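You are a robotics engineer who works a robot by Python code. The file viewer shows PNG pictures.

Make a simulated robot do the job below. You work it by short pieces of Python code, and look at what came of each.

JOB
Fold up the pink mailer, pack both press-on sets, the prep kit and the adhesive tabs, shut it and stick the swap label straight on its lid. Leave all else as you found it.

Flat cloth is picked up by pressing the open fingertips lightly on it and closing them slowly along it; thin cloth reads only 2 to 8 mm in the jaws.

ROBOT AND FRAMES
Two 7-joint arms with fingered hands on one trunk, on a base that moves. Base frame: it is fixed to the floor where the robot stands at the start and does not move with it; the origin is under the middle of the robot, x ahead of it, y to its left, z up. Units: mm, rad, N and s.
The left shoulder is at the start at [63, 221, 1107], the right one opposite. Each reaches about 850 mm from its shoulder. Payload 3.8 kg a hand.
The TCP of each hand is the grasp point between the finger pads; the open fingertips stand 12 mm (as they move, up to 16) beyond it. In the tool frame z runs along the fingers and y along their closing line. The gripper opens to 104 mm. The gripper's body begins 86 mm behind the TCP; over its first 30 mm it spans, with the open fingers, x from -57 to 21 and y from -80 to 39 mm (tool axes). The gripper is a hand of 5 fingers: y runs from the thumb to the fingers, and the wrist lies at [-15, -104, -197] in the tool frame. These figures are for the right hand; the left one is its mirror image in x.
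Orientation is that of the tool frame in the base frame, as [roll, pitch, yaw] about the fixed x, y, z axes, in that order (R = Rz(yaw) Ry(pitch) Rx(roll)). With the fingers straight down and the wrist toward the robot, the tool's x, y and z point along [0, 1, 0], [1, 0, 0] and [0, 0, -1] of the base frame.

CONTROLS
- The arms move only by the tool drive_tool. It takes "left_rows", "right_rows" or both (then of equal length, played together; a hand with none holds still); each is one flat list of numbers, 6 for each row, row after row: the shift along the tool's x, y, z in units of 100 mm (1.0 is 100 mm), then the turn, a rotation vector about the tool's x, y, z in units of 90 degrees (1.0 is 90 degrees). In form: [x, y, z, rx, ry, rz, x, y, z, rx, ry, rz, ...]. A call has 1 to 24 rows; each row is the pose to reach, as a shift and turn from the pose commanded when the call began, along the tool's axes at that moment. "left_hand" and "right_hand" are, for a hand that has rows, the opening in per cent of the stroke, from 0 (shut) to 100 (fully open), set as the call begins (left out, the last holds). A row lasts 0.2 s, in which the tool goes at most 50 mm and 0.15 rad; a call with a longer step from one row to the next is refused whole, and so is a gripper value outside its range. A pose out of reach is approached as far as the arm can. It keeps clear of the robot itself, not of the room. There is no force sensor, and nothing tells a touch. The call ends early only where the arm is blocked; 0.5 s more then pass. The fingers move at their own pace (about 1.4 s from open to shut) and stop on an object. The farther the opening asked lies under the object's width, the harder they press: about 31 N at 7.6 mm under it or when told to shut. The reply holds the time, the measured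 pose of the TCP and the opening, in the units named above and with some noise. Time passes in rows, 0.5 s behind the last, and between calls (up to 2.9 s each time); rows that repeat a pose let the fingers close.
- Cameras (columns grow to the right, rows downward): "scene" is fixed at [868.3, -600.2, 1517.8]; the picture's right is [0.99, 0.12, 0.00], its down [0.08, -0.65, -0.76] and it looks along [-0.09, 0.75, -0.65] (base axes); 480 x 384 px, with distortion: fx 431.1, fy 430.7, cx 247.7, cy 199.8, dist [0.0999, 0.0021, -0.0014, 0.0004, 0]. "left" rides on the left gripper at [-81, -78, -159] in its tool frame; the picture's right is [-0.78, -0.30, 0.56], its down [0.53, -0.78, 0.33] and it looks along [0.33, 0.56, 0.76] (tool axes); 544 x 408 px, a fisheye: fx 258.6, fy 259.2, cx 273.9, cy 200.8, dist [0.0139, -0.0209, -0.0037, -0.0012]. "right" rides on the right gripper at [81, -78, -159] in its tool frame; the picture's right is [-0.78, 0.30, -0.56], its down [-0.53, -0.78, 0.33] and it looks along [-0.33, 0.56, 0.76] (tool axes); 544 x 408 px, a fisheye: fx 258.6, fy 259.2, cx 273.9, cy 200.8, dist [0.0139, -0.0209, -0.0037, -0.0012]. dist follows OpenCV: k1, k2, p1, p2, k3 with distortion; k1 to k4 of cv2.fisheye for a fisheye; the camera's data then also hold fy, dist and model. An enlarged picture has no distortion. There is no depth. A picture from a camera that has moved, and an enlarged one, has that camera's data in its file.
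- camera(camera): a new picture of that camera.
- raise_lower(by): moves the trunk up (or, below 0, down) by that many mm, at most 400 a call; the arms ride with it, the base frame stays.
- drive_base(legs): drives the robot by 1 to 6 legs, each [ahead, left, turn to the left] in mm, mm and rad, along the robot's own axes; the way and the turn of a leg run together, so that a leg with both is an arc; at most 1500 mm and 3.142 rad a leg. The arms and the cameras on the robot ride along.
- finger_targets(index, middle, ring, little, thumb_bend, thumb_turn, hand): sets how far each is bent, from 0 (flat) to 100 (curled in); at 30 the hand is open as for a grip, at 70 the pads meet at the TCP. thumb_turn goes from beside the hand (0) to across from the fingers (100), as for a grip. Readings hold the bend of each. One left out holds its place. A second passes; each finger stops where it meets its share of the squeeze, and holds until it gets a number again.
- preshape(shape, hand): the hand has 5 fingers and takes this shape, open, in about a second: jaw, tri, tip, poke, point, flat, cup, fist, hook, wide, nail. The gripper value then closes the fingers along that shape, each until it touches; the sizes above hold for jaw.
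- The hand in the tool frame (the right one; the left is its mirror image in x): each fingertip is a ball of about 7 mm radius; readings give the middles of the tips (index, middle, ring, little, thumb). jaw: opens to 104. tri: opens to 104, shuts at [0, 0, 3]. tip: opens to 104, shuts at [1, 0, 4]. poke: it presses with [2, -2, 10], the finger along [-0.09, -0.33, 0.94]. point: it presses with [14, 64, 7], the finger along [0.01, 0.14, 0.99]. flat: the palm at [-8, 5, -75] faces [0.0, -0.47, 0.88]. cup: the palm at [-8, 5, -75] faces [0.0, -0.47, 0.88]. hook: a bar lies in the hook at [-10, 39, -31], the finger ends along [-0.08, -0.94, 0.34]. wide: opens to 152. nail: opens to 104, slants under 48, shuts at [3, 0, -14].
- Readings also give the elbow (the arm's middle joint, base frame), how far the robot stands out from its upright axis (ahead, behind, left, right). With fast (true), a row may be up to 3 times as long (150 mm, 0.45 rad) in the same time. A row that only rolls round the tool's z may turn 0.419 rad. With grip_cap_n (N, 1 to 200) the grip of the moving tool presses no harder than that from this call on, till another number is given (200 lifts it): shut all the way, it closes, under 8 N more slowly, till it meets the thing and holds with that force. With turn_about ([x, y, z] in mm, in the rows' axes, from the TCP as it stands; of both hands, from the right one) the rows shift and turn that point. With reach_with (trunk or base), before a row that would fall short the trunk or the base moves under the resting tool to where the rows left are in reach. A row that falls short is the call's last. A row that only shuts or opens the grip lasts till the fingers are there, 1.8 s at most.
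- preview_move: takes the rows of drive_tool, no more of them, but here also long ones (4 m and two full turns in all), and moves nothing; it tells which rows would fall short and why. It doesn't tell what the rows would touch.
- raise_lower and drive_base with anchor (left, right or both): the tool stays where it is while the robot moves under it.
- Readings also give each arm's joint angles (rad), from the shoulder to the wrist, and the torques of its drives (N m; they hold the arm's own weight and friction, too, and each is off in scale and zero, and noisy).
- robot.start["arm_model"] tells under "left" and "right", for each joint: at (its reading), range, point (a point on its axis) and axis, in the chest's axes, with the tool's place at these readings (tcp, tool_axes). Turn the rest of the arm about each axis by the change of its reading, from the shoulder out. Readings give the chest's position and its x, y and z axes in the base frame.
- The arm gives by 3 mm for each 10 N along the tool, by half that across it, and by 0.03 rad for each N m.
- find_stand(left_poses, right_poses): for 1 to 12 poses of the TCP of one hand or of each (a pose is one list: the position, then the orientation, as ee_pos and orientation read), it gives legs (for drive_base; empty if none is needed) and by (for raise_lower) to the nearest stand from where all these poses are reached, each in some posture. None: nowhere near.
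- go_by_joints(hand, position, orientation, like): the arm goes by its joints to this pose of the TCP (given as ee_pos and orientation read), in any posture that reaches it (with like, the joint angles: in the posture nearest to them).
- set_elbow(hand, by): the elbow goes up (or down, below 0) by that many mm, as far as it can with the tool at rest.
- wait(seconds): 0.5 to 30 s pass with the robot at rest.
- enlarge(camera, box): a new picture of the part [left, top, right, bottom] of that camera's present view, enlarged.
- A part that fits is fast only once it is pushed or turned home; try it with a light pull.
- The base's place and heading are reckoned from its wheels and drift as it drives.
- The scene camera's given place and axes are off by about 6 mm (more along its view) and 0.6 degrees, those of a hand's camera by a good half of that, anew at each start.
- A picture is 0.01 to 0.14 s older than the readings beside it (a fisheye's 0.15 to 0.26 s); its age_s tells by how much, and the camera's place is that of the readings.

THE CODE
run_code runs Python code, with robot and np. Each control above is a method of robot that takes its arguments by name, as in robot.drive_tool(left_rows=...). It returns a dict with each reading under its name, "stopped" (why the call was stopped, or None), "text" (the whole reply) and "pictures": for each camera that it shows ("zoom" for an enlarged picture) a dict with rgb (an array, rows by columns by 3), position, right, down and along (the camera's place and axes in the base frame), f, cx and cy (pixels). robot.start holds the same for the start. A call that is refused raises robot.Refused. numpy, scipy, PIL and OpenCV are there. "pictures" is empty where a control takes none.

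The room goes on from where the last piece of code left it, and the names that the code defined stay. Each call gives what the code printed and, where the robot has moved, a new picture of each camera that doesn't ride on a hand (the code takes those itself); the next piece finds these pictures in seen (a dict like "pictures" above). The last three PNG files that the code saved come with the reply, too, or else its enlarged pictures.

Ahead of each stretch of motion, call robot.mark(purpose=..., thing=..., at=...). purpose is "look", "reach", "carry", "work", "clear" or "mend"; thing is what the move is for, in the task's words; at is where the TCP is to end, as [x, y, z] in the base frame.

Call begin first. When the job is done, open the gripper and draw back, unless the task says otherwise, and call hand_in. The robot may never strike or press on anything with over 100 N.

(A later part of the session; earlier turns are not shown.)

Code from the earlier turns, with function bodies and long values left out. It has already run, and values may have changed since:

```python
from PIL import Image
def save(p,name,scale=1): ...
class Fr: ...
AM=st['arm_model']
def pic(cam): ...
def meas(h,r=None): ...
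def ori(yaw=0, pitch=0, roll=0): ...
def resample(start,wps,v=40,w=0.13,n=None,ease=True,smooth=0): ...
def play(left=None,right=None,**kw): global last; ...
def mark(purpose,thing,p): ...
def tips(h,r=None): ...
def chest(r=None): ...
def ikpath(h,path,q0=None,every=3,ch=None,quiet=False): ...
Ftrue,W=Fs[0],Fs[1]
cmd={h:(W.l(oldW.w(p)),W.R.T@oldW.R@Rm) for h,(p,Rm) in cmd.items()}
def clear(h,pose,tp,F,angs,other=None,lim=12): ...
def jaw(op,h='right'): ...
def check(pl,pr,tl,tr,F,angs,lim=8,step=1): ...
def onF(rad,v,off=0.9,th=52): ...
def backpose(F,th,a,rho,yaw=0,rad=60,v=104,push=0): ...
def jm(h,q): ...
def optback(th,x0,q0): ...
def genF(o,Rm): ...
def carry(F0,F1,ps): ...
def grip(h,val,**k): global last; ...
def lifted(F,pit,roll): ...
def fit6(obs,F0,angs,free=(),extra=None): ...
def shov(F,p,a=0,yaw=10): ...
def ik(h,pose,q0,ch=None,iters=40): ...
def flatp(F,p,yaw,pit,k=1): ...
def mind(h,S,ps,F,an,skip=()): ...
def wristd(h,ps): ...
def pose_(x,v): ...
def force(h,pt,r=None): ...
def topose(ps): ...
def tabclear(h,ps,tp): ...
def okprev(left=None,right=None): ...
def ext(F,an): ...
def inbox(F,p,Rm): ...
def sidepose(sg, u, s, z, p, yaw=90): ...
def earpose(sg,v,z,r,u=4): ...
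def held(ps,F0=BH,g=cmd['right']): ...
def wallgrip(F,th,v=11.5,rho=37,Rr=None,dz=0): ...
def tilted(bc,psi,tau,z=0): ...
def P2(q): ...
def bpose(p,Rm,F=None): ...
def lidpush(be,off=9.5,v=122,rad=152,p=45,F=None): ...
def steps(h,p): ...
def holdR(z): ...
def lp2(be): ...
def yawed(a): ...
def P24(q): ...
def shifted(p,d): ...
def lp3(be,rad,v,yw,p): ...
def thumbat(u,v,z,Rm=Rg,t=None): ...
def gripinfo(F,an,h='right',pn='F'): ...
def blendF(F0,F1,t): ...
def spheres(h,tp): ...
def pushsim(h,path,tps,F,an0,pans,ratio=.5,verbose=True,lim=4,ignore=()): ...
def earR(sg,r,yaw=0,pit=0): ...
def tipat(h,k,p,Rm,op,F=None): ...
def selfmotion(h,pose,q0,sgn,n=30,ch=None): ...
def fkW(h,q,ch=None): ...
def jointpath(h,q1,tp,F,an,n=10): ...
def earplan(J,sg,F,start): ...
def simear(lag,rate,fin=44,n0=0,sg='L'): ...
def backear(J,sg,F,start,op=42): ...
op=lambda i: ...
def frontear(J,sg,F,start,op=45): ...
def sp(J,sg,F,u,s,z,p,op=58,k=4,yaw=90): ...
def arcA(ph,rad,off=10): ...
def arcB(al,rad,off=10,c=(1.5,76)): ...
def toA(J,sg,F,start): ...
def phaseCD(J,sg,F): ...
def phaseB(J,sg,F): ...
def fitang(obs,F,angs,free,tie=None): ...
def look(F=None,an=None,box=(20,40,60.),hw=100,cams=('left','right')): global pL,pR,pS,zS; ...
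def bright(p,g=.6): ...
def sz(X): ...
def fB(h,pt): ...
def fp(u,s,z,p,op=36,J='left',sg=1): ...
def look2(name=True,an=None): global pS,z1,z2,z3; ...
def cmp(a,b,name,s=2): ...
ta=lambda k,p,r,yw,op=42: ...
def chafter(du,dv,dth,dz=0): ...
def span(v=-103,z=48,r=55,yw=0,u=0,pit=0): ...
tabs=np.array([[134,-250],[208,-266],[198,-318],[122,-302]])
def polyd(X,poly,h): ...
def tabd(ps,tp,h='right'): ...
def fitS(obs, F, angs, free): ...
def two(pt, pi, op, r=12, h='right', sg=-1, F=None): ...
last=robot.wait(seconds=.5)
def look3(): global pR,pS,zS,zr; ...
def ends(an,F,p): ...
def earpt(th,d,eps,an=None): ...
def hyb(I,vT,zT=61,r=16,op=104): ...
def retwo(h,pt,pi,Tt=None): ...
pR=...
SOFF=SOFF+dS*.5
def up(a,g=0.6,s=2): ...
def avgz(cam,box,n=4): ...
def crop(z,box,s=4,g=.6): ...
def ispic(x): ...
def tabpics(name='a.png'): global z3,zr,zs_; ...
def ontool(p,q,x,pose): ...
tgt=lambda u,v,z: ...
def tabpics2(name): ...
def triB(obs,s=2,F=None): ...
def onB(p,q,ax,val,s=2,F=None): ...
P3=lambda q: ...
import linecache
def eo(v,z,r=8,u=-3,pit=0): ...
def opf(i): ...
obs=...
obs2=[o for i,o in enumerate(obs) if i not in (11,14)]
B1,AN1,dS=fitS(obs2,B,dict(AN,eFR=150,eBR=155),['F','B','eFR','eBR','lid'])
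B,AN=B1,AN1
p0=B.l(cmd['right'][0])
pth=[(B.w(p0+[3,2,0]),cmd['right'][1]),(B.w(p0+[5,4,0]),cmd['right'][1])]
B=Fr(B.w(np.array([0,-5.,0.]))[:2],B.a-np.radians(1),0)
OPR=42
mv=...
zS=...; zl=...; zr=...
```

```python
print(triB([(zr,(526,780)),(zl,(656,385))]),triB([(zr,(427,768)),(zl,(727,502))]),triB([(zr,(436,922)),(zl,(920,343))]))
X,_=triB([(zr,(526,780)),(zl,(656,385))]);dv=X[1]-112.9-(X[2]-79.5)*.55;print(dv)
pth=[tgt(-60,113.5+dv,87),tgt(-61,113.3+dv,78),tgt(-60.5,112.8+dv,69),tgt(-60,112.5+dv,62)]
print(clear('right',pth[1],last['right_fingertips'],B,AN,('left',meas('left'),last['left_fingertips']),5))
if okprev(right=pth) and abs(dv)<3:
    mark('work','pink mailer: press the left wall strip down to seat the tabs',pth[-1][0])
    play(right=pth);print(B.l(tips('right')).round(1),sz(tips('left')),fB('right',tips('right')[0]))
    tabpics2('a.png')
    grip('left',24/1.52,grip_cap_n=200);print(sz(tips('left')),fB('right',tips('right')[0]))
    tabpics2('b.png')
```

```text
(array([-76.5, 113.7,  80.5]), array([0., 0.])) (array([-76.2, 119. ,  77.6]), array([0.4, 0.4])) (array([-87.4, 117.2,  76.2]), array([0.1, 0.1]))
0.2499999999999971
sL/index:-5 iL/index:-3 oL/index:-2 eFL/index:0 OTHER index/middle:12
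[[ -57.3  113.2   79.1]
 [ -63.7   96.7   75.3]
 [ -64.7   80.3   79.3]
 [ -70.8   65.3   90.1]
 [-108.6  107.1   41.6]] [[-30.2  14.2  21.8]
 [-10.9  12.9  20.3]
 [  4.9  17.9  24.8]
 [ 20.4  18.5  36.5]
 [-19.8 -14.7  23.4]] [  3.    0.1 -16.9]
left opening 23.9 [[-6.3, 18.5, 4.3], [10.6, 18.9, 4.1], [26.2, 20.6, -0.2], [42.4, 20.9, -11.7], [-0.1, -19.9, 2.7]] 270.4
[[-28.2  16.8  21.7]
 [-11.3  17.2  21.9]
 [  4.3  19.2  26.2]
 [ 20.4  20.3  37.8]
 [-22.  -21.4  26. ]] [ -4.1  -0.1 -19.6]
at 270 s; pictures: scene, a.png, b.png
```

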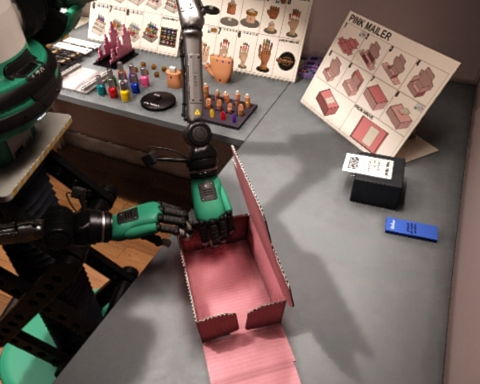

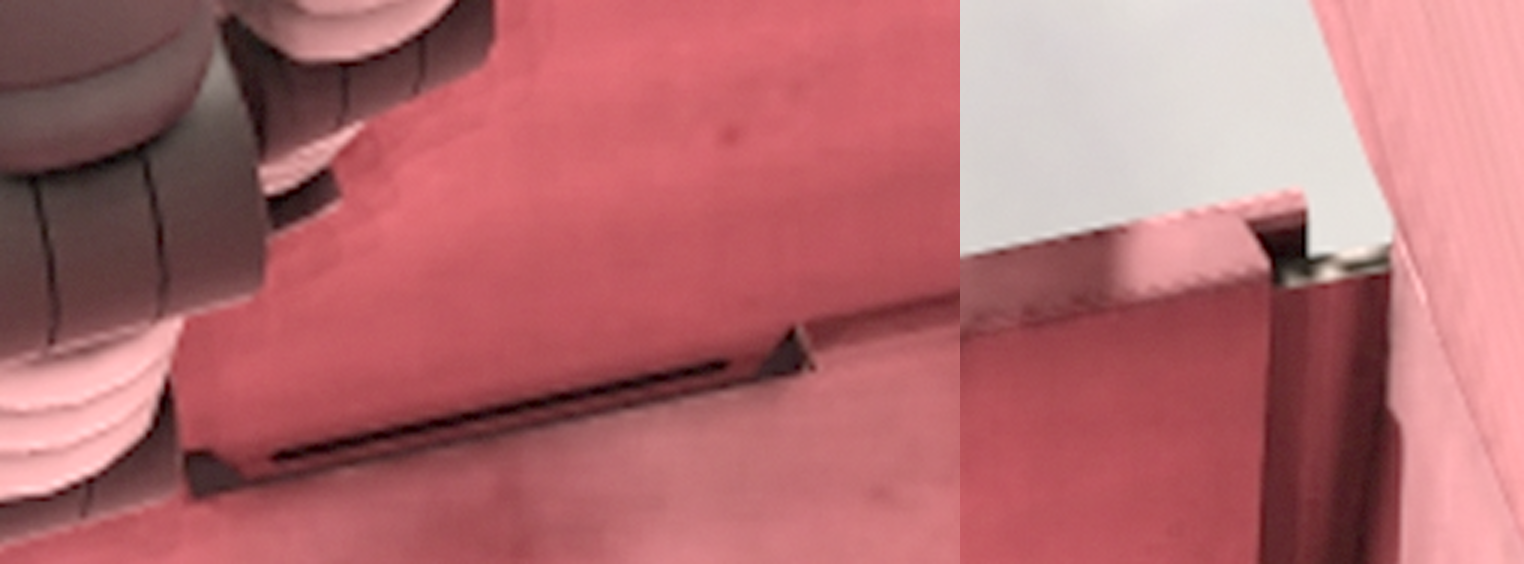

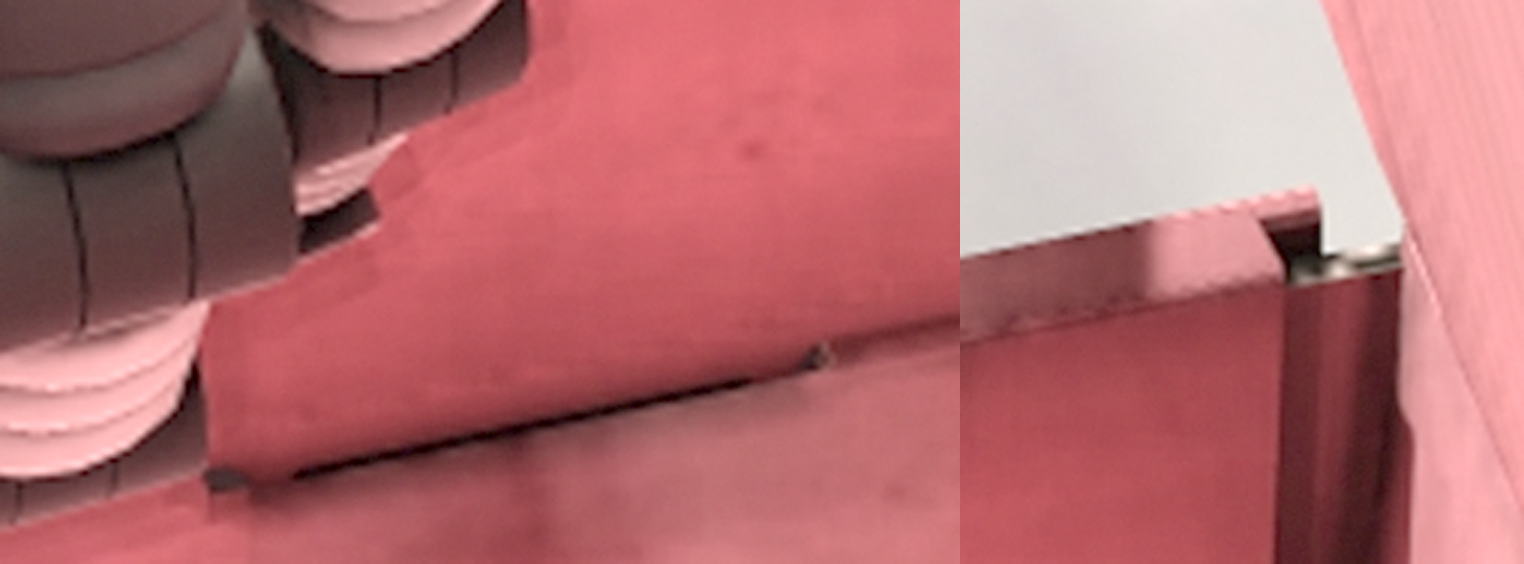

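```python
pth=[tgt(-60,112.5,72),tgt(-60,112.5,84),tgt(-62,111,100)]
mark('clear','pink mailer: left wall strip',pth[-1][0])
play(right=pth);print(B.l(tips('right')).round(1),sz(tips('left')),last['clock'])
tabpics2('a.png')
last=robot.wait(seconds=3);print(sz(tips('left')),last['clock'])
tabpics2('b.png')
```

```text
[[ -70.7  112.    98.5]
 [ -63.5   95.5  102.3]
 [ -64.3   79.1  106.4]
 [ -70.    64.2  117.4]
 [-109.5  105.8   70.2]] [[-26.4  17.4  20.3]
 [ -9.5  17.9  20.5]
 [  6.   19.9  24.8]
 [ 22.2  21.   36.3]
 [-20.3 -20.7  24.6]] 271.5
[[-26.5  17.3  20. ]
 [ -9.6  17.7  20.2]
 [  6.   19.7  24.5]
 [ 22.1  20.8  36. ]
 [-20.3 -20.9  24.3]] 274.5
at 275 s; pictures: scene, a.png, b.png
```

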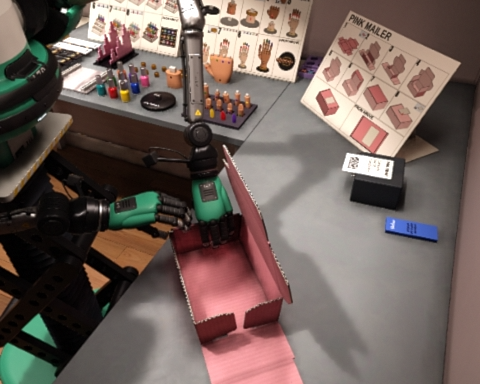

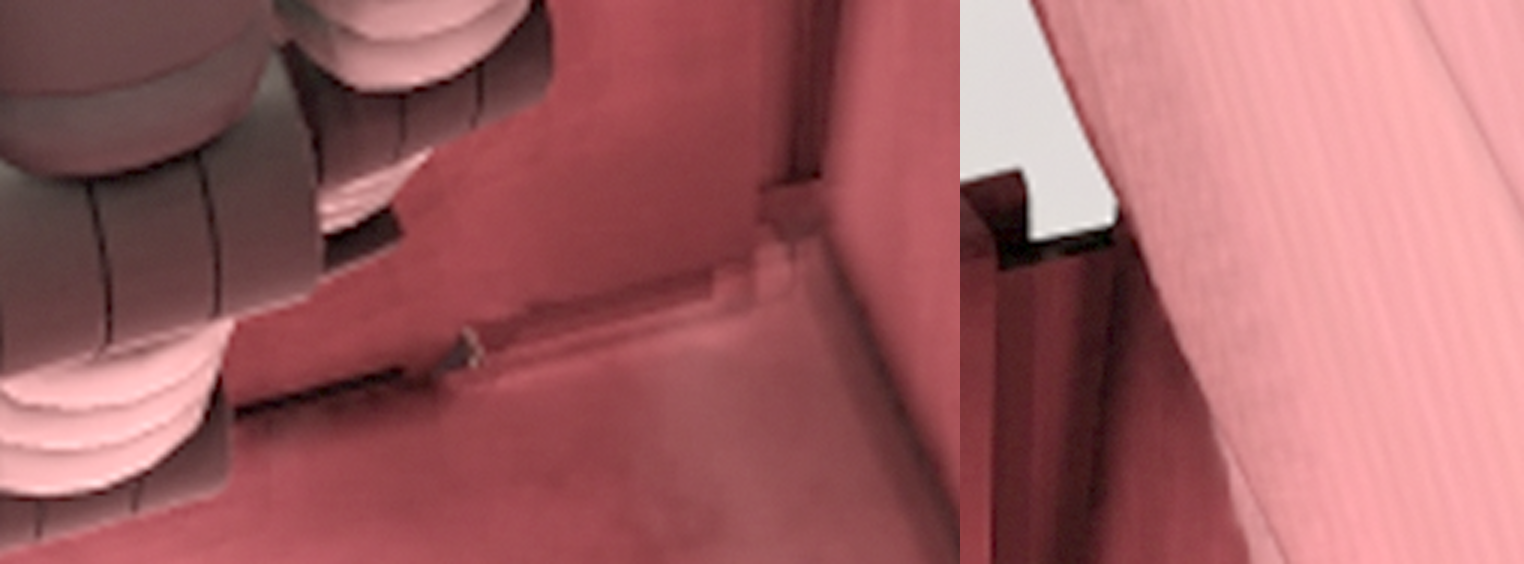

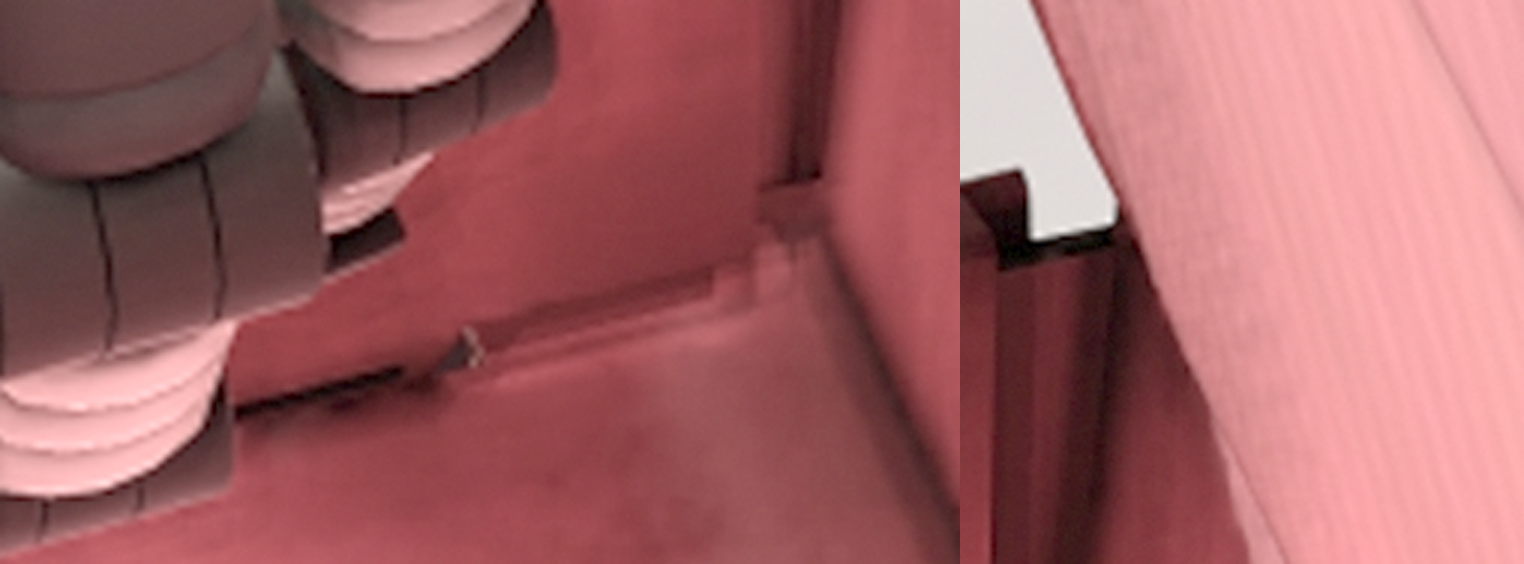

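```python
zS=avgz('scene',[160,190,320,360],2);zS['rgb']=zS['rgb'].astype(np.uint8);zS=shifted(zS,SOFF);save(bright(zS,.8),'c.png',3)
pL=pic('left');pR=pic('right');save(bright(pL,.8),'l.png',2);save(bright(pR,.8),'r.png',2)
```

```text
at 275 s; pictures: c.png, l.png, r.png
```

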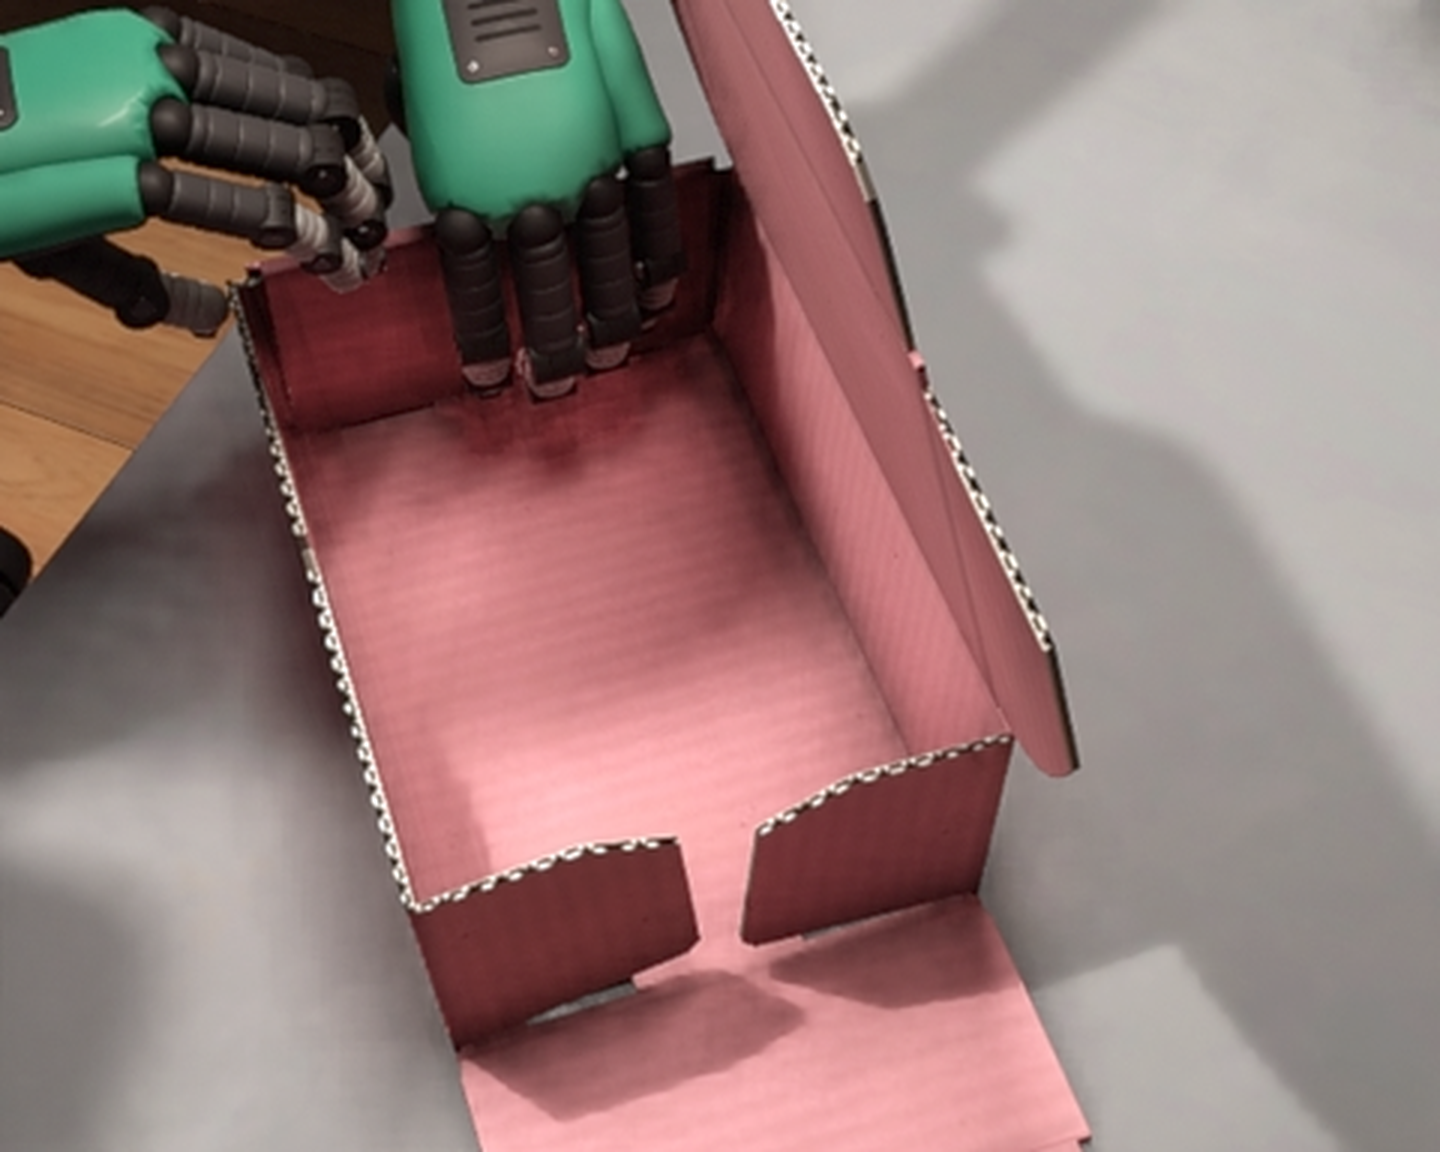

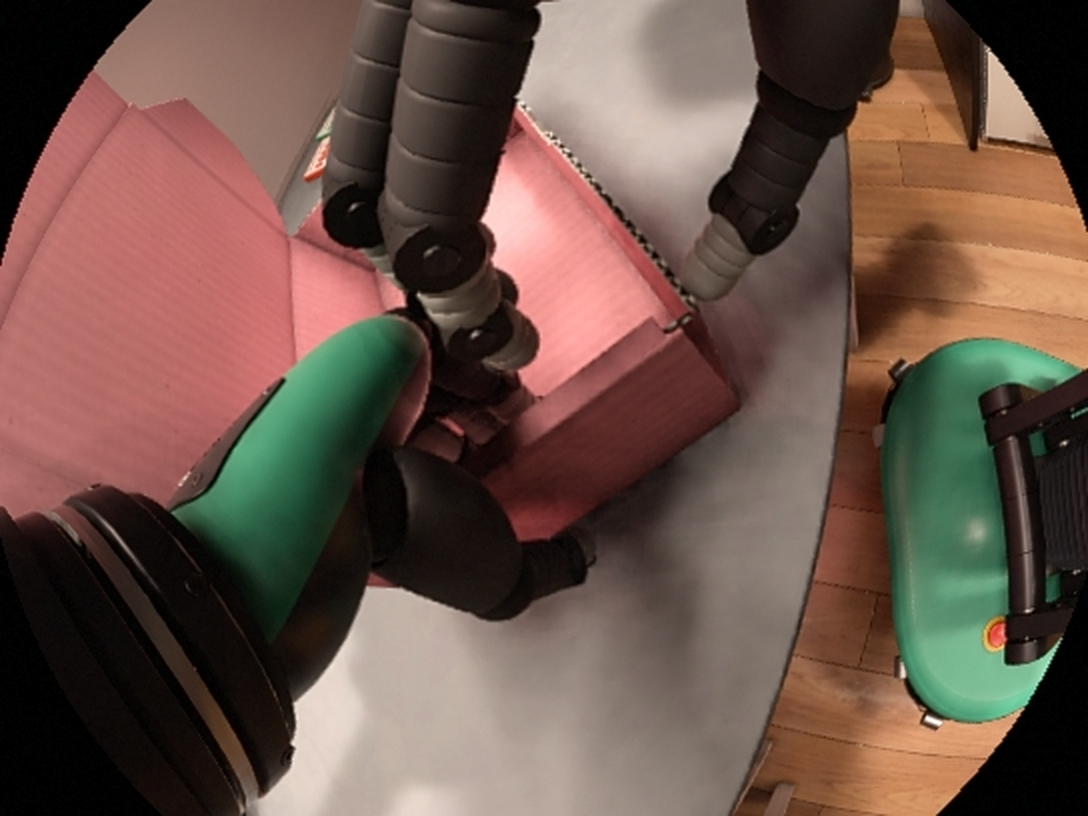

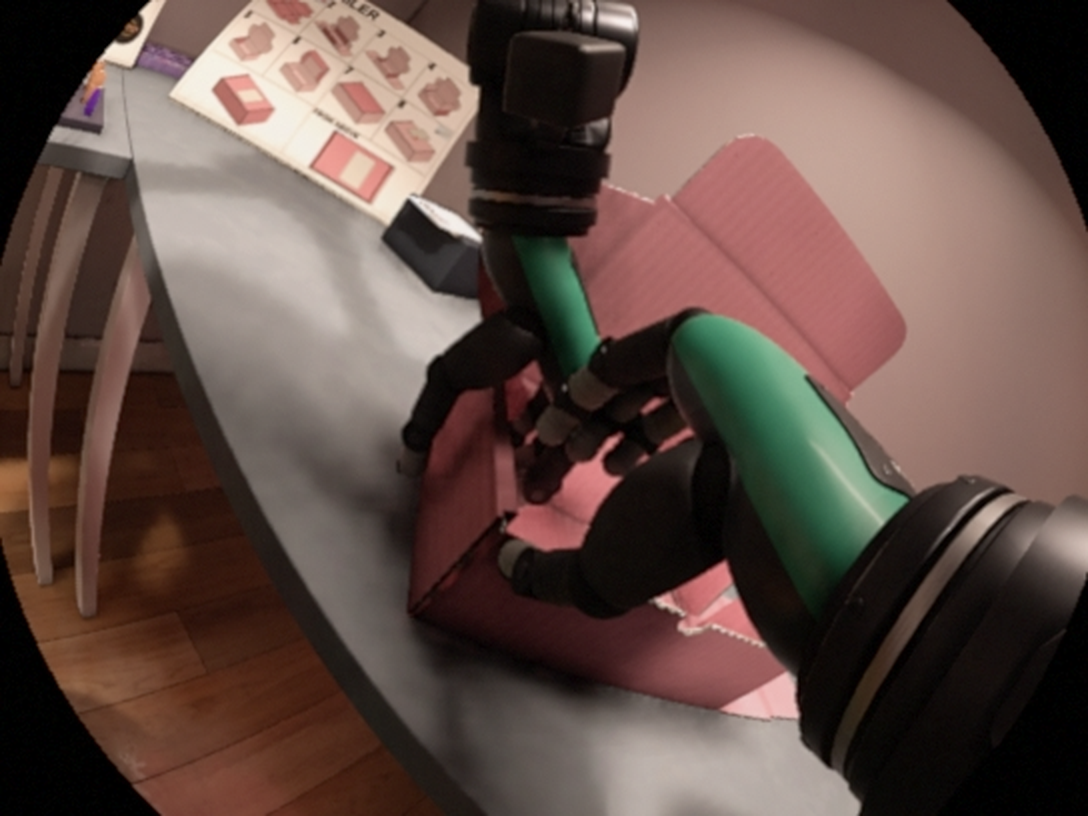

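```python
obs=[(zS,'base',[[-75.5,-118.5]],P3((459,1050))),(zS,'base',[[75.5,-118.5]],P3((980,893))),(zS,'F',[[-147.5,-115.7]],P3((409,906))),(zS,'F',[[-147.5,115.7]],P3((232,284))),
(zS,'eFR',[[-129.2,-185.5]],P3((676,840))),(zS,'eFR',[[-142.3,-160.1]],P3((578,850))),
(zS,'eBR',[[129.2,-185.4]],P3((759,831))),(zS,'eBR',[[145,-115.5]],P3((1011,738))),(zS,'eBR',[[142.2,-160.2]],P3((848,782))),
(zS,'oL',[[75.5,192.4]],P3((712,158))),(zS,'oL',[[-75.5,192.4]],P3((248,269))),(zS,'oR',[[75.5,-192.4]],P3((1089,1137))),(zS,'eBL',[[145,115.5]],P3((730,170))),
(pL,'base',[[-75.5,118.5,-1]],P2((739,408))),(pL,'oL',[[-75.5,192.4]],P2((680,327))),(pL,'F',[[-147.5,115.7]],P2((696,310))),(pL,'eBR',[[145,-115.5]],P2((290,237))),(pL,'lid',[[292.3,-108]],P2((140,108))),(pL,'F',[[-147.5,-115.7]],P2((519,100))),
(pR,'base',[[-75.5,118.5,-1]],P2((408,611))),(pR,'oL',[[-75.5,192.4]],P2((503,514))),(pR,'lid',[[292.3,108]],P2((668,196))),(pR,'lid',[[292.3,-108]],P2((851,399))),(pR,'base',[[-75.5,-118.5]],P2((720,712)))]
B,AN,dS=fitS(obs,B,dict(AN,eFR=90,eBR=88),['F','B','eFR','eBR','lid','oL'])
print(sz(tips('left')),B.l(tips('right')).round(1))
for h in ('left','right'): print(h,clear(h,meas(h),last[h+'_fingertips'],B,AN,None,10))
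print(B.w(np.array([[-74.5,118.5,0],[-74.5,-118.5,0],[68,-272,0],[-68,-272,0]])).round(), chest()[0].round())
tabs
```

```text
pose [ 20.5 -41.2] 40.0 dS [-4.4  0.8  1.6] {'F': 81.9, 'B': 85.7, 'eFR': 90.7, 'eBR': 89.3, 'lid': 17.5, 'oL': 92.6} res [ 1.5  1.6  2.   2.9  0.8  1.5  0.9  1.3  0.9  3.5  1.9  1.9  1.6  5.
  2.2  4.1  1.4  9.  44.7  6.3  3.2  5.7  2.2  4. ]
[[ -9.6  22.4  20. ]
 [  7.3  23.6  20.2]
 [ 22.7  26.3  24.5]
 [ 38.8  28.2  36. ]
 [ -1.7 -15.4  24.3]] [[-44.3 109.  102.8]
 [-46.7  92.2 102.2]
 [-48.2  75.8 106.3]
 [-54.6  61.2 117.3]
 [-92.1 104.7  70.1]]
left dL/wrist:0 iL/index:5 iL/middle:6 oL/thumb:7 eFL/thumb:9 iL/ring:9
right F/thumb:-2 eFL/thumb:5
[[-113.    2.    0.]
 [  40. -180.    0.]
 [ 248. -206.    0.]
 [ 143. -293.    0.]] [-455.  -29.  441.]
at 275 s; pictures: none, as the robot has not moved
```

```python
B,AN,dS=fitS([o for i,o in enumerate(obs) if i not in (18,17)],B,AN,['F','B','eFR','eBR','lid','oL'])
print(sz(tips('left')),B.l(tips('right')).round(1))
for h in ('left','right'): print(h,clear(h,meas(h),last[h+'_fingertips'],B,AN,None,10))
ks=sorted([k for k in linecache.cache if k.startswith('code')],key=lambda k:int(k[4:]))
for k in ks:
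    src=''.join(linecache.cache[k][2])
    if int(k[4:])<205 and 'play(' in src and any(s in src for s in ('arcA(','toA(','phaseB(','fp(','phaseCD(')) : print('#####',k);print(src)
```

```text
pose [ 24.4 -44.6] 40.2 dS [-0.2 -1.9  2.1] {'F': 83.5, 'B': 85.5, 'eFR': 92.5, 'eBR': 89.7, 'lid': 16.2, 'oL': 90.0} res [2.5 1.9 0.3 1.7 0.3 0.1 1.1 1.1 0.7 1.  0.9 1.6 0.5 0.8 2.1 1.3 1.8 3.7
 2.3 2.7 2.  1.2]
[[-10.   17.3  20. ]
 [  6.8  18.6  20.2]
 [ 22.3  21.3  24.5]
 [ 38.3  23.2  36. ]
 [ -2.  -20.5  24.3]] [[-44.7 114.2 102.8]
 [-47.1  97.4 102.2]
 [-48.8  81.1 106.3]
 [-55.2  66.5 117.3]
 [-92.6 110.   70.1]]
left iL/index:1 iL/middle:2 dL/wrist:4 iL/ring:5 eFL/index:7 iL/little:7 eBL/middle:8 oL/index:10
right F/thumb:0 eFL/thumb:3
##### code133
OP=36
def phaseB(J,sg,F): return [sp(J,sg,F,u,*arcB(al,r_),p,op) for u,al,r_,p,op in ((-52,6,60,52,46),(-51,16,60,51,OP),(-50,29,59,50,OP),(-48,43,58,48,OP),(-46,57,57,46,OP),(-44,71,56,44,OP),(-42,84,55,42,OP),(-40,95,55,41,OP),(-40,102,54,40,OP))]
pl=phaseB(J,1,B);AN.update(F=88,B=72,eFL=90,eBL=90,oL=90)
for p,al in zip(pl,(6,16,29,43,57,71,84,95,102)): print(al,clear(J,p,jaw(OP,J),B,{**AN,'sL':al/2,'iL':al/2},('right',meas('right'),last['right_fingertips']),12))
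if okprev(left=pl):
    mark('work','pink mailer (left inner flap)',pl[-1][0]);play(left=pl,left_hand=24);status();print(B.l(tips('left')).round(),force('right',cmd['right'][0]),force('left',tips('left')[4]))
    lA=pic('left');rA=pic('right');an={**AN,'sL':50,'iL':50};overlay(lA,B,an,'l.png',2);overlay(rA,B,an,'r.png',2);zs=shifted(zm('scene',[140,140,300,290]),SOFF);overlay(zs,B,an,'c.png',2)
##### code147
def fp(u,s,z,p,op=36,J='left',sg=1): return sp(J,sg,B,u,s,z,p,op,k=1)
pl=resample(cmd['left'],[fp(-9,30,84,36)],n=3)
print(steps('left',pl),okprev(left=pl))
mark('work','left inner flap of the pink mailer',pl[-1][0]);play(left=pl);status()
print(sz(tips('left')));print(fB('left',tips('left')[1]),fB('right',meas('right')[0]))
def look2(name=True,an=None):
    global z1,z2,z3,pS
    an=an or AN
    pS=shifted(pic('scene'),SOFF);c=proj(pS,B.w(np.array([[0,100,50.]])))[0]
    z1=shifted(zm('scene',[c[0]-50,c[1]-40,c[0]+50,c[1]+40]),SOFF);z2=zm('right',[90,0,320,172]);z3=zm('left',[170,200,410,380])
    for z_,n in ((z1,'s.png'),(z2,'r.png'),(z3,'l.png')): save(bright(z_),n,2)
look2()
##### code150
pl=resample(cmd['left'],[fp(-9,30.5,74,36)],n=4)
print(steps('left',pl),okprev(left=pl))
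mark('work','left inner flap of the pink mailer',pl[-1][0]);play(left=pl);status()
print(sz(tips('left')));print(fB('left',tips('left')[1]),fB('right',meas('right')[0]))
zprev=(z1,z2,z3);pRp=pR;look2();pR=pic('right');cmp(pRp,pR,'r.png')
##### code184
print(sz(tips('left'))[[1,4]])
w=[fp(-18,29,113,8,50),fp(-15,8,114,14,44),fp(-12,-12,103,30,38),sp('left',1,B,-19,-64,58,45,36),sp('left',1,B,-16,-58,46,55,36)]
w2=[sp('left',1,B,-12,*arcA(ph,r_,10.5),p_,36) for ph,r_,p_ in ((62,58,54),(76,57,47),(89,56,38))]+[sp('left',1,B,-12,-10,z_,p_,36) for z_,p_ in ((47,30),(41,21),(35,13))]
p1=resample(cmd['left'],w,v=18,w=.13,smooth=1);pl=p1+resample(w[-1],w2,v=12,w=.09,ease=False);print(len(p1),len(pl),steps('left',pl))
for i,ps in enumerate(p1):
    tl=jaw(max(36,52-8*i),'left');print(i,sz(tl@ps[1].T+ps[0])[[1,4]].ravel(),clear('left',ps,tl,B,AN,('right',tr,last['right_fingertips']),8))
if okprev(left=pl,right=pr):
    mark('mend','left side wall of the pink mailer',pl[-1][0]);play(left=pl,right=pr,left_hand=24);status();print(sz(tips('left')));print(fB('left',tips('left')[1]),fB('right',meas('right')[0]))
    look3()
at 275 s; pictures: none, as the robot has not moved
```

```python
J='right';sg=-1
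def fpR(F,u,s,z,p,op=36): return sp('right',-1,F,u,s,z,p,op,k=1)
def tpR(F,u,s,z,p,op=36): return sp('right',-1,F,u,s,z,p,op,k=4)
def rightplan(F):
    und=[fpR(F,-42,-185,-5,74),fpR(F,-42,-168,-22,76),fpR(F,-42,-140,-20,76)]
    A_=[fpR(F,u,*arcA(ph,r_,off),p) for u,ph,r_,off,p in ((-42,3,138,16,76),(-42,10,136,14,76),(-42,19,134,12,76),(-41,29,132,11,76),(-39,40,130,10,75),(-37,51,128,10,74),(-34,62,126,10,72),(-31,72,124,9,70),(-28,81,122,9,68),(-25,89,120,9,66))]
    Bp=[fpR(F,u,*arcB(al,r_,9),p) for u,al,r_,p in ((-22,15,44,63),(-19,32,43,59),(-16,50,42,55),(-13,68,40,51),(-10,86,38,47),(-8,104,36,43))]
    C_=[tpR(F,-12,-10,z_,p_) for z_,p_ in ((56,38),(47,30),(41,21),(35,13))]
    return und,A_,Bp,C_
F2=Fr((0,30),np.radians(-40),0)
und,A_,Bp,C_=rightplan(F2)
tj=jaw(36,'right')
for ps in und+A_+Bp+C_:
    T=F2.l(tj@ps[1].T+ps[0]);print('mid s,z',(118.5+T[1,1]).round(),T[1,2].round(),'thumb',(118.5+T[4,1]).round(),T[4,2].round(),'tab',tabclear('right',ps,tj)[0],end=' | ')
    print()
print(chest())
```

```text
mid s,z -185.0 -5.0 thumb -200.0 -55.0 tab 52 | 
mid s,z -168.0 -22.0 thumb -181.0 -72.0 tab 42 | 
mid s,z -140.0 -20.0 thumb -153.0 -70.0 tab 24 | 
mid s,z -139.0 -9.0 thumb -152.0 -59.0 tab 24 | 
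mid s,z -136.0 10.0 thumb -150.0 -40.0 tab 27 | 
mid s,z -131.0 32.0 thumb -144.0 -18.0 tab 40 | 
mid s,z -121.0 54.0 thumb -134.0 4.0 tab 43 | 
mid s,z -106.0 76.0 thumb -120.0 26.0 tab 42 | 
mid s,z -88.0 93.0 thumb -103.0 44.0 tab 46 | 
mid s,z -68.0 107.0 thumb -85.0 58.0 tab 53 | 
mid s,z -47.0 115.0 thumb -65.0 67.0 tab 59 | 
mid s,z -28.0 119.0 thumb -48.0 71.0 tab 62 | 
mid s,z -11.0 120.0 thumb -33.0 73.0 tab 64 | 
mid s,z 4.0 121.0 thumb -20.0 75.0 tab 68 | 
mid s,z 17.0 117.0 thumb -11.0 73.0 tab 67 | 
mid s,z 28.0 110.0 thumb -3.0 68.0 tab 62 | 
mid s,z 35.0 99.0 thumb 2.0 60.0 tab 53 | 
mid s,z 39.0 88.0 thumb 3.0 50.0 tab 44 | 
mid s,z 39.0 76.0 thumb 0.0 41.0 tab 35 | 
mid s,z 31.0 87.0 thumb -10.0 56.0 tab 50 | 
mid s,z 35.0 72.0 thumb -10.0 47.0 tab 41 | 
mid s,z 39.0 59.0 thumb -10.0 41.0 tab 35 | 
mid s,z 41.0 46.0 thumb -10.0 35.0 tab 29 | 
(array([-455.12565385,  -28.61722359,  441.21198332]), array([[ 9.62685891e-01, -2.65475638e-01,  5.25220088e-02],
       [ 2.65081758e-01,  9.64117568e-01,  1.44559993e-02],
       [-5.44751070e-02,  6.03989027e-06,  9.98515129e-01]]))
at 275 s; pictures: none, as the robot has not moved
```

```python
pb=B.l(cmd['left'][0]);Rb=B.R.T@cmd['left'][1];print(pb.round(1))
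waitR=(np.array([-175,-215,185.]),ori(20,42))
prw=resample(cmd['right'],[(cmd['right'][0]+B.R@np.array([-22,-8,16.]),cmd['right'][1]),bpose([-135,10,140],ori(-5,37)),waitR],v=42,smooth=1)
outL=[bpose(pb+[-5,-3,8],Rb),bpose(pb+[-14,-4,35],Rb),bpose(pb+[-26,-4,66],Rb),bpose([-48,108,112],ori(-75,0)),bpose([-72,75,116],ori(-35,-3)),bpose([-81,47,100],ori(0,-5))]
plo=resample(cmd['left'],outL,v=26,w=.135,smooth=1)
print(len(prw),len(plo))
for i,ps in enumerate(plo): print(i,B.l(ps[0]).round(),clear('left',ps,jaw(min(24+12*i,46),'left'),B,AN,('right',prw[-1],last['right_fingertips']),10))
ikpath('left',plo);ikpath('right',prw)
print(okprev(left=plo),okprev(right=prw))
hold=lambda F,z=38,u=-76,p=-9: bpose([u,45,z],ori(0,p),F)
for q0 in ([0,.5,.2,2.1,-.5,-1.3,0],[0.5,.8,-.8,2,0,-1,0]):
    for F in (B,F2): q,e,ea,pts=ik('left',hold(F),q0);print(q.round(2),round(e),pts[3].round())
print(np.round(AM['left']['range'],2).tolist())
```

```text
[ -1.8 120.   24.9]
8 17
0 [ -8. 117.  39.] iL/index:3 iL/middle:4 iL/ring:6 eFL/index:9 iL/little:10 oL/thumb:10
1 [-16. 116.  59.] 
2 [-24. 116.  79.] 
3 [-32. 114.  94.] 
4 [-40. 111. 104.] 
5 [-47. 107. 110.] 
6 [-52. 102. 113.] 
7 [-57.  96. 113.] 
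8 [-61.  90. 114.] 
9 [-65.  85. 115.] 
10 [-69.  79. 115.] 
11 [-72.  73. 114.] 
12 [-75.  67. 112.] 
13 [-76.  62. 108.] 
14 [-78.  56. 105.] 
15 [-80.  51. 102.] 
16 [-81.  47. 100.] 
0 [ 1.97  0.08 -2.57  1.81  0.58 -0.13  1.45] err 0.0 0.0 elbow [-204.  276.  514.] wrist [-99. 118. 245.]
3 [ 2.06  0.17 -2.44  1.98  0.87 -0.28  1.22] err 0.0 0.0 elbow [-221.  297.  542.] wrist [-123.   99.  298.]
6 [ 1.72  0.38 -2.06  2.1   0.72 -0.87  1.36] err 0.0 0.0 elbow [-228.  351.  453.] wrist [-165.   61.  311.]
9 [ 1.56  0.26 -1.9   2.04  0.72 -1.27  1.63] err 0.0 0.0 elbow [-210.  317.  411.] wrist [-175.    4.  316.]
12 [ 1.47  0.09 -1.82  1.89  0.78 -1.54  1.9 ] err 0.0 0.0 elbow [-197.  270.  387.] wrist [-169.  -50.  315.]
15 [ 1.44 -0.07 -1.81  1.68  0.9  -1.7   2.19] err 0.0 0.0 elbow [-190.  222.  379.] wrist [-149.  -97.  307.]
16 [ 1.45 -0.11 -1.82  1.64  0.93 -1.71  2.24] err 0.0 0.0 elbow [-188.  212.  381.] wrist [-144. -106.  306.]
0 [-0.76  0.32 -0.24  2.44  0.   -0.33  0.03] err 0.0 0.0 elbow [-512. -362.  226.] wrist [-253. -160.  202.]
3 [-1.04  0.54  0.17  2.51  0.23 -0.16  0.17] err 36.4 3.8 elbow [-517. -436.  301.] wrist [-251. -261.  215.]
6 [-1.15  0.19  0.34  2.51  0.02  0.2   0.35] err 88.1 11.2 elbow [-588. -361.  312.] wrist [-280. -303.  213.]
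7 [-1.15  0.05  0.37  2.51 -0.21  0.32  0.58] err 96.6 14.6 elbow [-605. -324.  310.] wrist [-291. -307.  211.]
PREVIEW: right hand would fall short: row 3, 4, 5, 6, 7, 8 (row 3: joint 4 at its end (1 is at the shoulder); short by 37.0 mm and 0.017 rad; the last pose is in reach with the trunk moved by 100.0 mm; with reach_with the robot looks for a place from which the rows are in reach)
True False
[ 0.27 -0.3  -0.93  1.52 -0.49 -1.77  1.27] 0 [-374.  111.  177.]
[ 0.3   0.1  -0.45  1.75  0.42 -1.49 -0.45] 0 [-386.  236.  163.]
[ 0.31 -0.26 -0.97  1.52 -0.42 -1.79  1.32] 0 [-365.  122.  177.]
[ 0.59  0.46 -0.87  1.75  0.75 -1.26 -0.1 ] 0 [-355.  341.  215.]
[[-1.15, 2.97], [-0.4, 2.57], [-2.57, 2.57], [0.03, 2.51], [-2.86, 2.86], [-2.01, 2.01], [-3.0, 3.0]]
at 275 s; pictures: scene
```

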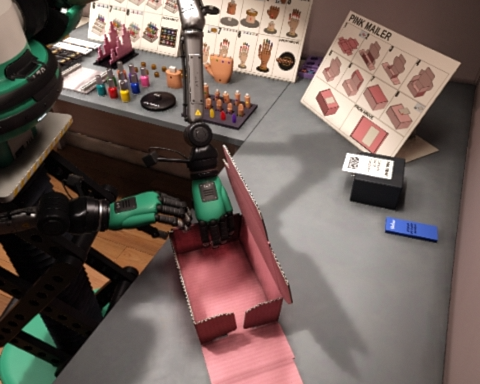

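```python
def thumbfinger(F,u,zT,p,op=36,sT=-10): return tpR(F,u,sT,zT,p,op)
def rightplan(F):
    und=[fpR(F,-42,-185,-5,72),fpR(F,-42,-168,-22,74),fpR(F,-42,-140,-20,74)]
    A_=[fpR(F,u,*arcA(ph,r_,off),p) for u,ph,r_,off,p in ((-42,3,138,16,74),(-42,10,136,14,74),(-42,19,133,12,74),(-41,29,130,11,74),(-39,40,126,10,74),(-37,51,121,10,74),(-34,62,117,10,74),(-31,72,113,9,74),(-28,81,110,9,74),(-25,88,108,9,74))]
    Bp=[tpR(F,u,-10,z_,p_) for u,z_,p_ in ((-30,58,72),(-26,58,65),(-22,58,58),(-18,58,51),(-15,57,44))]
    C_=[tpR(F,-12,-10,z_,p_) for z_,p_ in ((56,38),(47,30),(41,21),(35,13))]
    return und,A_,Bp,C_
cp,cR=chest();bc=W.l(np.array([*last['robot x, y, heading'][:2],0.]))
def margin(h,q): rg=np.array(AM[h]['range']);return np.minimum(q-rg[:,0],rg[:,1]-q).min()
def evalpath(h,path,q0,ch):
    q=np.array(q0,float);m=9;w=0;Q=[]
    for i,ps in enumerate(path):
        q,e,ea,pts=ik(h,ps,q,ch,iters=60 if i==0 else 16);m=min(m,margin(h,q));w=max(w,e+3*ea);Q.append(q)
    return m,w,np.array(Q)
res_=[]
for yaw in (-40,-52):
  F2=Fr((0 if yaw==-40 else 8,30),np.radians(yaw),0);und,A_,Bp,C_=rightplan(F2);path=und[::2]+A_[1::3]+Bp[::2]+C_[::2]+[tpR(F2,-10,-10,30,5,10)]
  lp=[hold(F2),tipat('left',0,[-58,-113,70],ori(0,35,0),42,F2)]
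  for du,dv,dth,dz in ((0,0,0,0),(0,0,-15,0),(-70,0,-15,0),(-70,60,-15,0),(-70,60,-30,0),(-130,40,-15,0),(-70,60,-15,-80),(-130,40,-15,-80),(-70,120,-30,-60)):
    ch=chafter(du,dv,dth,dz)
    m,w,Q=evalpath('right',path,[-.5,.55,-.1,1.8,-.3,.9,.7],ch);m2,w2,Q2=evalpath('left',lp,[0.3,.3,-.4,1.8,.4,-1.4,-.4],ch)
    print(yaw,(du,dv,dth,dz),'R',round(m,2),round(w),Q[1].round(1),Q[-1].round(1),'L',round(m2,2),round(w2),Q2[0].round(1),Q2[1].round(1))
```

```text
-40 (0, 0, 0, 0) R 0.2 0 [-0.6  0.3 -0.1  1.3 -0.2  1.5  0.3] [ 0.1  1.  -0.8  2.3  0.4 -0.8  0.5] L 0.37 0 [ 0.4  0.2 -0.5  1.7  0.5 -1.4 -0.3] [-0.3  0.4 -0.6  2.1  0.7 -0.4 -0.6]
-40 (0, 0, -15, 0) R 0.35 0 [-0.5  0.4 -0.3  1.2 -0.3  1.4  0.4] [ 0.9  0.9 -1.6  2.1  0.5 -0.7  0.7] L 0.25 0 [ 0.1  0.4 -0.3  2.   0.5 -1.4 -0.2] [-0.6  0.4 -0.4  2.3  0.6 -0.3 -0.5]
-40 (-70, 0, -15, 0) R 0.54 0 [-0.3  0.4 -0.3  1.2 -0.4  1.4  0.5] [ 1.4  0.7 -2.   1.9  0.6 -0.5  0.9] L 0.39 0 [ 0.3  0.3 -0.3  1.7  0.5 -1.4 -0.3] [-0.3  0.4 -0.4  2.1  0.7 -0.4 -0.6]
-40 (-70, 60, -15, 0) R 0.24 0 [-0.3  0.4 -0.2  1.1 -0.3  1.5  0.5] [ 1.7  0.8 -2.3  1.9  0.5 -0.3  1.1] L 0.45 0 [ 0.4  0.2 -0.4  1.7  0.4 -1.4 -0.2] [-0.3  0.3 -0.5  2.1  0.4 -0.4 -0.3]
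-40 (-70, 60, -30, 0) R 0.06 0 [ 0.   0.4 -0.4  0.9 -0.4  1.5  0.6] [ 1.8  0.3 -2.5  1.7 -0.2 -0.1  2.1] L 0.32 0 [ 0.1  0.4 -0.2  1.9  0.5 -1.4 -0.1] [-0.5  0.2 -0.3  2.2  0.2 -0.3 -0.2]
-40 (-130, 40, -15, 0) R 0.08 0 [-0.1  0.4 -0.3  1.  -0.3  1.4  0.6] [ 1.8  0.5 -2.5  1.7  0.2 -0.1  1.6] L 0.57 0 [ 0.6  0.2 -0.4  1.4  0.5 -1.3 -0.3] [-0.1  0.2 -0.4  1.9  0.6 -0.5 -0.5]
-40 (-70, 60, -15, -80) R 0.27 0 [-0.5  0.5 -0.1  1.5 -0.3  1.2  0.6] [ 1.9  0.9 -2.3  2.1  0.9 -0.4  0.7] L 0.23 0 [ 0.5  0.3 -0.5  1.8  0.5 -1.6 -0.1] [-0.2  0.3 -0.5  2.3  0.2 -0.7 -0.1]
-40 (-130, 40, -15, -80) R 0.0 25 [-0.3  0.5 -0.2  1.4 -0.3  1.2  0.7] [ 2.1  0.5 -2.6  1.8  0.5 -0.1  1.4] L 0.37 0 [ 0.7  0.2 -0.4  1.5  0.6 -1.5 -0.3] [-0.1  0.2 -0.4  2.1  0.5 -0.7 -0.3]
-40 (-70, 120, -30, -60) R 0.01 0 [-0.1  0.6 -0.3  1.2 -0.4  1.4  0.8] [ 2.   0.5 -2.5  1.8 -1.3  0.1  3. ] L 0.23 0 [ 0.3  0.3 -0.3  1.9  0.4 -1.6  0. ] [-0.3  0.2 -0.5  2.3 -0.2 -0.6  0.1]
-52 (0, 0, 0, 0) R 0.17 0 [-0.7  0.1 -0.2  1.3 -0.2  1.4  0.1] [-0.3  0.5 -0.4  2.3  0.1 -1.1  0.2] L 0.44 0 [ 0.5  0.2 -0.6  1.6  0.7 -1.4 -0.6] [-0.2  0.4 -0.4  2.1  1.2 -0.7 -1.1]
-52 (0, 0, -15, 0) R 0.31 0 [-0.6  0.2 -0.3  1.3 -0.3  1.3  0.2] [ 0.2  0.6 -0.9  2.2  0.2 -1.1  0.4] L 0.3 0 [ 0.3  0.4 -0.3  1.8  0.7 -1.4 -0.5] [-0.5  0.5 -0.2  2.2  1.3 -0.5 -1.1]
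-52 (-70, 0, -15, 0) R 0.48 0 [-0.4  0.2 -0.3  1.3 -0.3  1.2  0.3] [ 0.6  0.7 -1.1  2.   0.4 -0.9  0.5] L 0.47 0 [ 0.5  0.3 -0.4  1.5  0.7 -1.4 -0.6] [-0.3  0.3 -0.2  2.   1.2 -0.7 -1.1]
-52 (-70, 60, -15, 0) R 0.44 0 [-0.4  0.3 -0.2  1.2 -0.3  1.3  0.4] [ 0.7  0.9 -1.2  2.   0.5 -0.8  0.6] L 0.49 0 [ 0.5  0.2 -0.4  1.5  0.6 -1.4 -0.5] [-0.2  0.3 -0.4  2.   1.  -0.6 -0.9]
-52 (-70, 60, -30, 0) R 0.59 0 [-0.2  0.3 -0.4  1.2 -0.4  1.3  0.5] [ 1.4  0.5 -2.   1.8  0.6 -0.5  0.9] L 0.34 0 [ 0.3  0.4 -0.2  1.8  0.6 -1.4 -0.4] [-0.5  0.4 -0.2  2.2  1.  -0.4 -0.8]
-52 (-130, 40, -15, 0) R 0.63 0 [-0.3  0.2 -0.2  1.2 -0.3  1.2  0.4] [ 1.   0.8 -1.5  1.8  0.6 -0.7  0.6] L 0.56 0 [ 0.7  0.2 -0.4  1.2  0.6 -1.3 -0.6] [-0.1  0.2 -0.3  1.9  1.1 -0.7 -1. ]
-52 (-70, 60, -15, -80) R 0.23 0 [-0.7  0.3 -0.1  1.7 -0.3  1.1  0.4] [ 0.7  0.9 -1.1  2.2  0.7 -1.   0.5] L 0.28 0 [ 0.6  0.3 -0.5  1.6  0.7 -1.6 -0.4] [-0.2  0.3 -0.4  2.2  0.8 -0.8 -0.6]
-52 (-130, 40, -15, -80) R 0.43 0 [-0.5  0.3 -0.2  1.6 -0.3  1.   0.5] [ 1.   0.8 -1.3  1.9  0.8 -0.9  0.5] L 0.45 0 [ 0.8  0.2 -0.4  1.3  0.7 -1.5 -0.5] [-0.   0.2 -0.3  2.1  0.9 -0.9 -0.7]
-52 (-70, 120, -30, -60) R 0.32 0 [-0.4  0.5 -0.3  1.5 -0.3  1.2  0.6] [ 1.8  0.6 -2.2  1.9  0.8 -0.4  0.9] L 0.22 0 [ 0.4  0.4 -0.3  1.8  0.6 -1.5 -0.2] [-0.3  0.3 -0.3  2.3  0.5 -0.6 -0.3]
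at 275 s; pictures: none, as the robot has not moved
```

```python
F2=Fr((0,30),np.radians(-40),0)
lp_=lambda u,z,v=-62,yw=42,p=40: tipat('right',1,[u,v,z],ori(yw,p),20)
preL=lp_(22,186)
prw=resample(cmd['right'],[(cmd['right'][0]+B.R@np.array([-10,-14,22.]),cmd['right'][1]),tgt(-48,40,135),tipat('right',1,[-12,-35,165],ori(22,38),20),preL],v=36,w=.12,smooth=1)
outL=[bpose(pb+[-3,-3,6],Rb),bpose(pb+[-12,-4,35],Rb),bpose(pb+[-25,-4,66],Rb),bpose([-48,108,108],ori(-75,0)),bpose([-70,80,110],ori(-38,-3)),bpose([-80,50,97],ori(-4,-5)),bpose([-80,45,75],ori(0,-5)),bpose([-80,45,47],ori(0,-5))]
plo=[cmd['left']]*2+resample(cmd['left'],outL,v=26,w=.135,smooth=1)
N=len(plo);prw2=prw+[prw[-1]]*(N-len(prw));print(len(prw),N,steps('left',plo),steps('right',prw))
for i in range(N): print(i,clear('left',plo[i],jaw(min(24+20*i,46),'left'),B,AN,('right',prw2[i],jaw(20)),9),'||',clear('right',prw2[i],jaw(max(20,42-15*i)),B,AN,None,12) if i<len(prw) else '')
ikpath('right',prw);print(okprev(left=plo,right=prw))
for u_ in (48,75,95): print(clear('right',lp_(u_,190),jaw(20),B,dict(AN,B=83.5,lid=np.interp(u_,[48,95],[18,-3])),('left',hold(B),jaw(0,'left')),20))
```

```text
10 21 (np.float64(21.6), np.float64(0.121)) (np.float64(30.7), np.float64(0.114))
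0 iL/index:0 iL/middle:1 dL/wrist:2 iL/ring:3 eFL/index:6 eBL/middle:7 iL/little:7 OTHER index/palm:29 || F/thumb:8
1 dL/wrist:2 OTHER index/index:34 || 
2 OTHER index/index:36 || 
3 OTHER index/index:43 || 
4  || 
5  || 
6  || 
7  || 
8  || 
9  || T/little:6 lid/little:7 T/ring:8 lid/ring:11
10  || 
11  || 
12  || 
13  || 
14  || 
15  || 
16  || 
17  || 
18 OTHER cam/cam:42 || 
19 OTHER cam/cam:39 || 
20 OTHER cam/cam:43 || 
0 [-0.71  0.31 -0.25  2.43  0.01 -0.36  0.04] err 0.0 0.0 elbow [-502. -357.  216.] wrist [-242. -155.  203.]
3 [-0.57  0.83 -0.04  2.38  0.46 -0.28  0.17] err 0.0 0.0 elbow [-389. -463.  261.] wrist [-161. -227.  231.]
6 [ 0.38  1.45 -0.87  2.06  0.17  0.27  0.95] err 0.0 0.0 elbow [-247. -498.  390.] wrist [ -42. -281.  251.]
9 [ 0.73  1.27 -1.03  1.7  -0.31  0.74  1.4 ] err 0.0 0.0 elbow [-207. -471.  362.] wrist [  55. -299.  262.]
True
T/ring:-11 lid/ring:-9 T/little:-8 T/middle:-5 lid/little:-3 lid/middle:-2 dR/little:9 T/palm:12 T/index:14 lid/index:14 OTHER cam/cam:42
T/little:-10 T/ring:-9 lid/ring:-9 lid/little:-6 lid/middle:0 T/middle:1 dR/little:8 lid/index:13 T/index:18 OTHER cam/cam:39
T/little:-9 lid/ring:-8 lid/little:-7 T/ring:-6 lid/middle:0 T/middle:3 dR/little:8 lid/index:11 T/index:19 OTHER cam/cam:42
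at 275 s; pictures: scene
```

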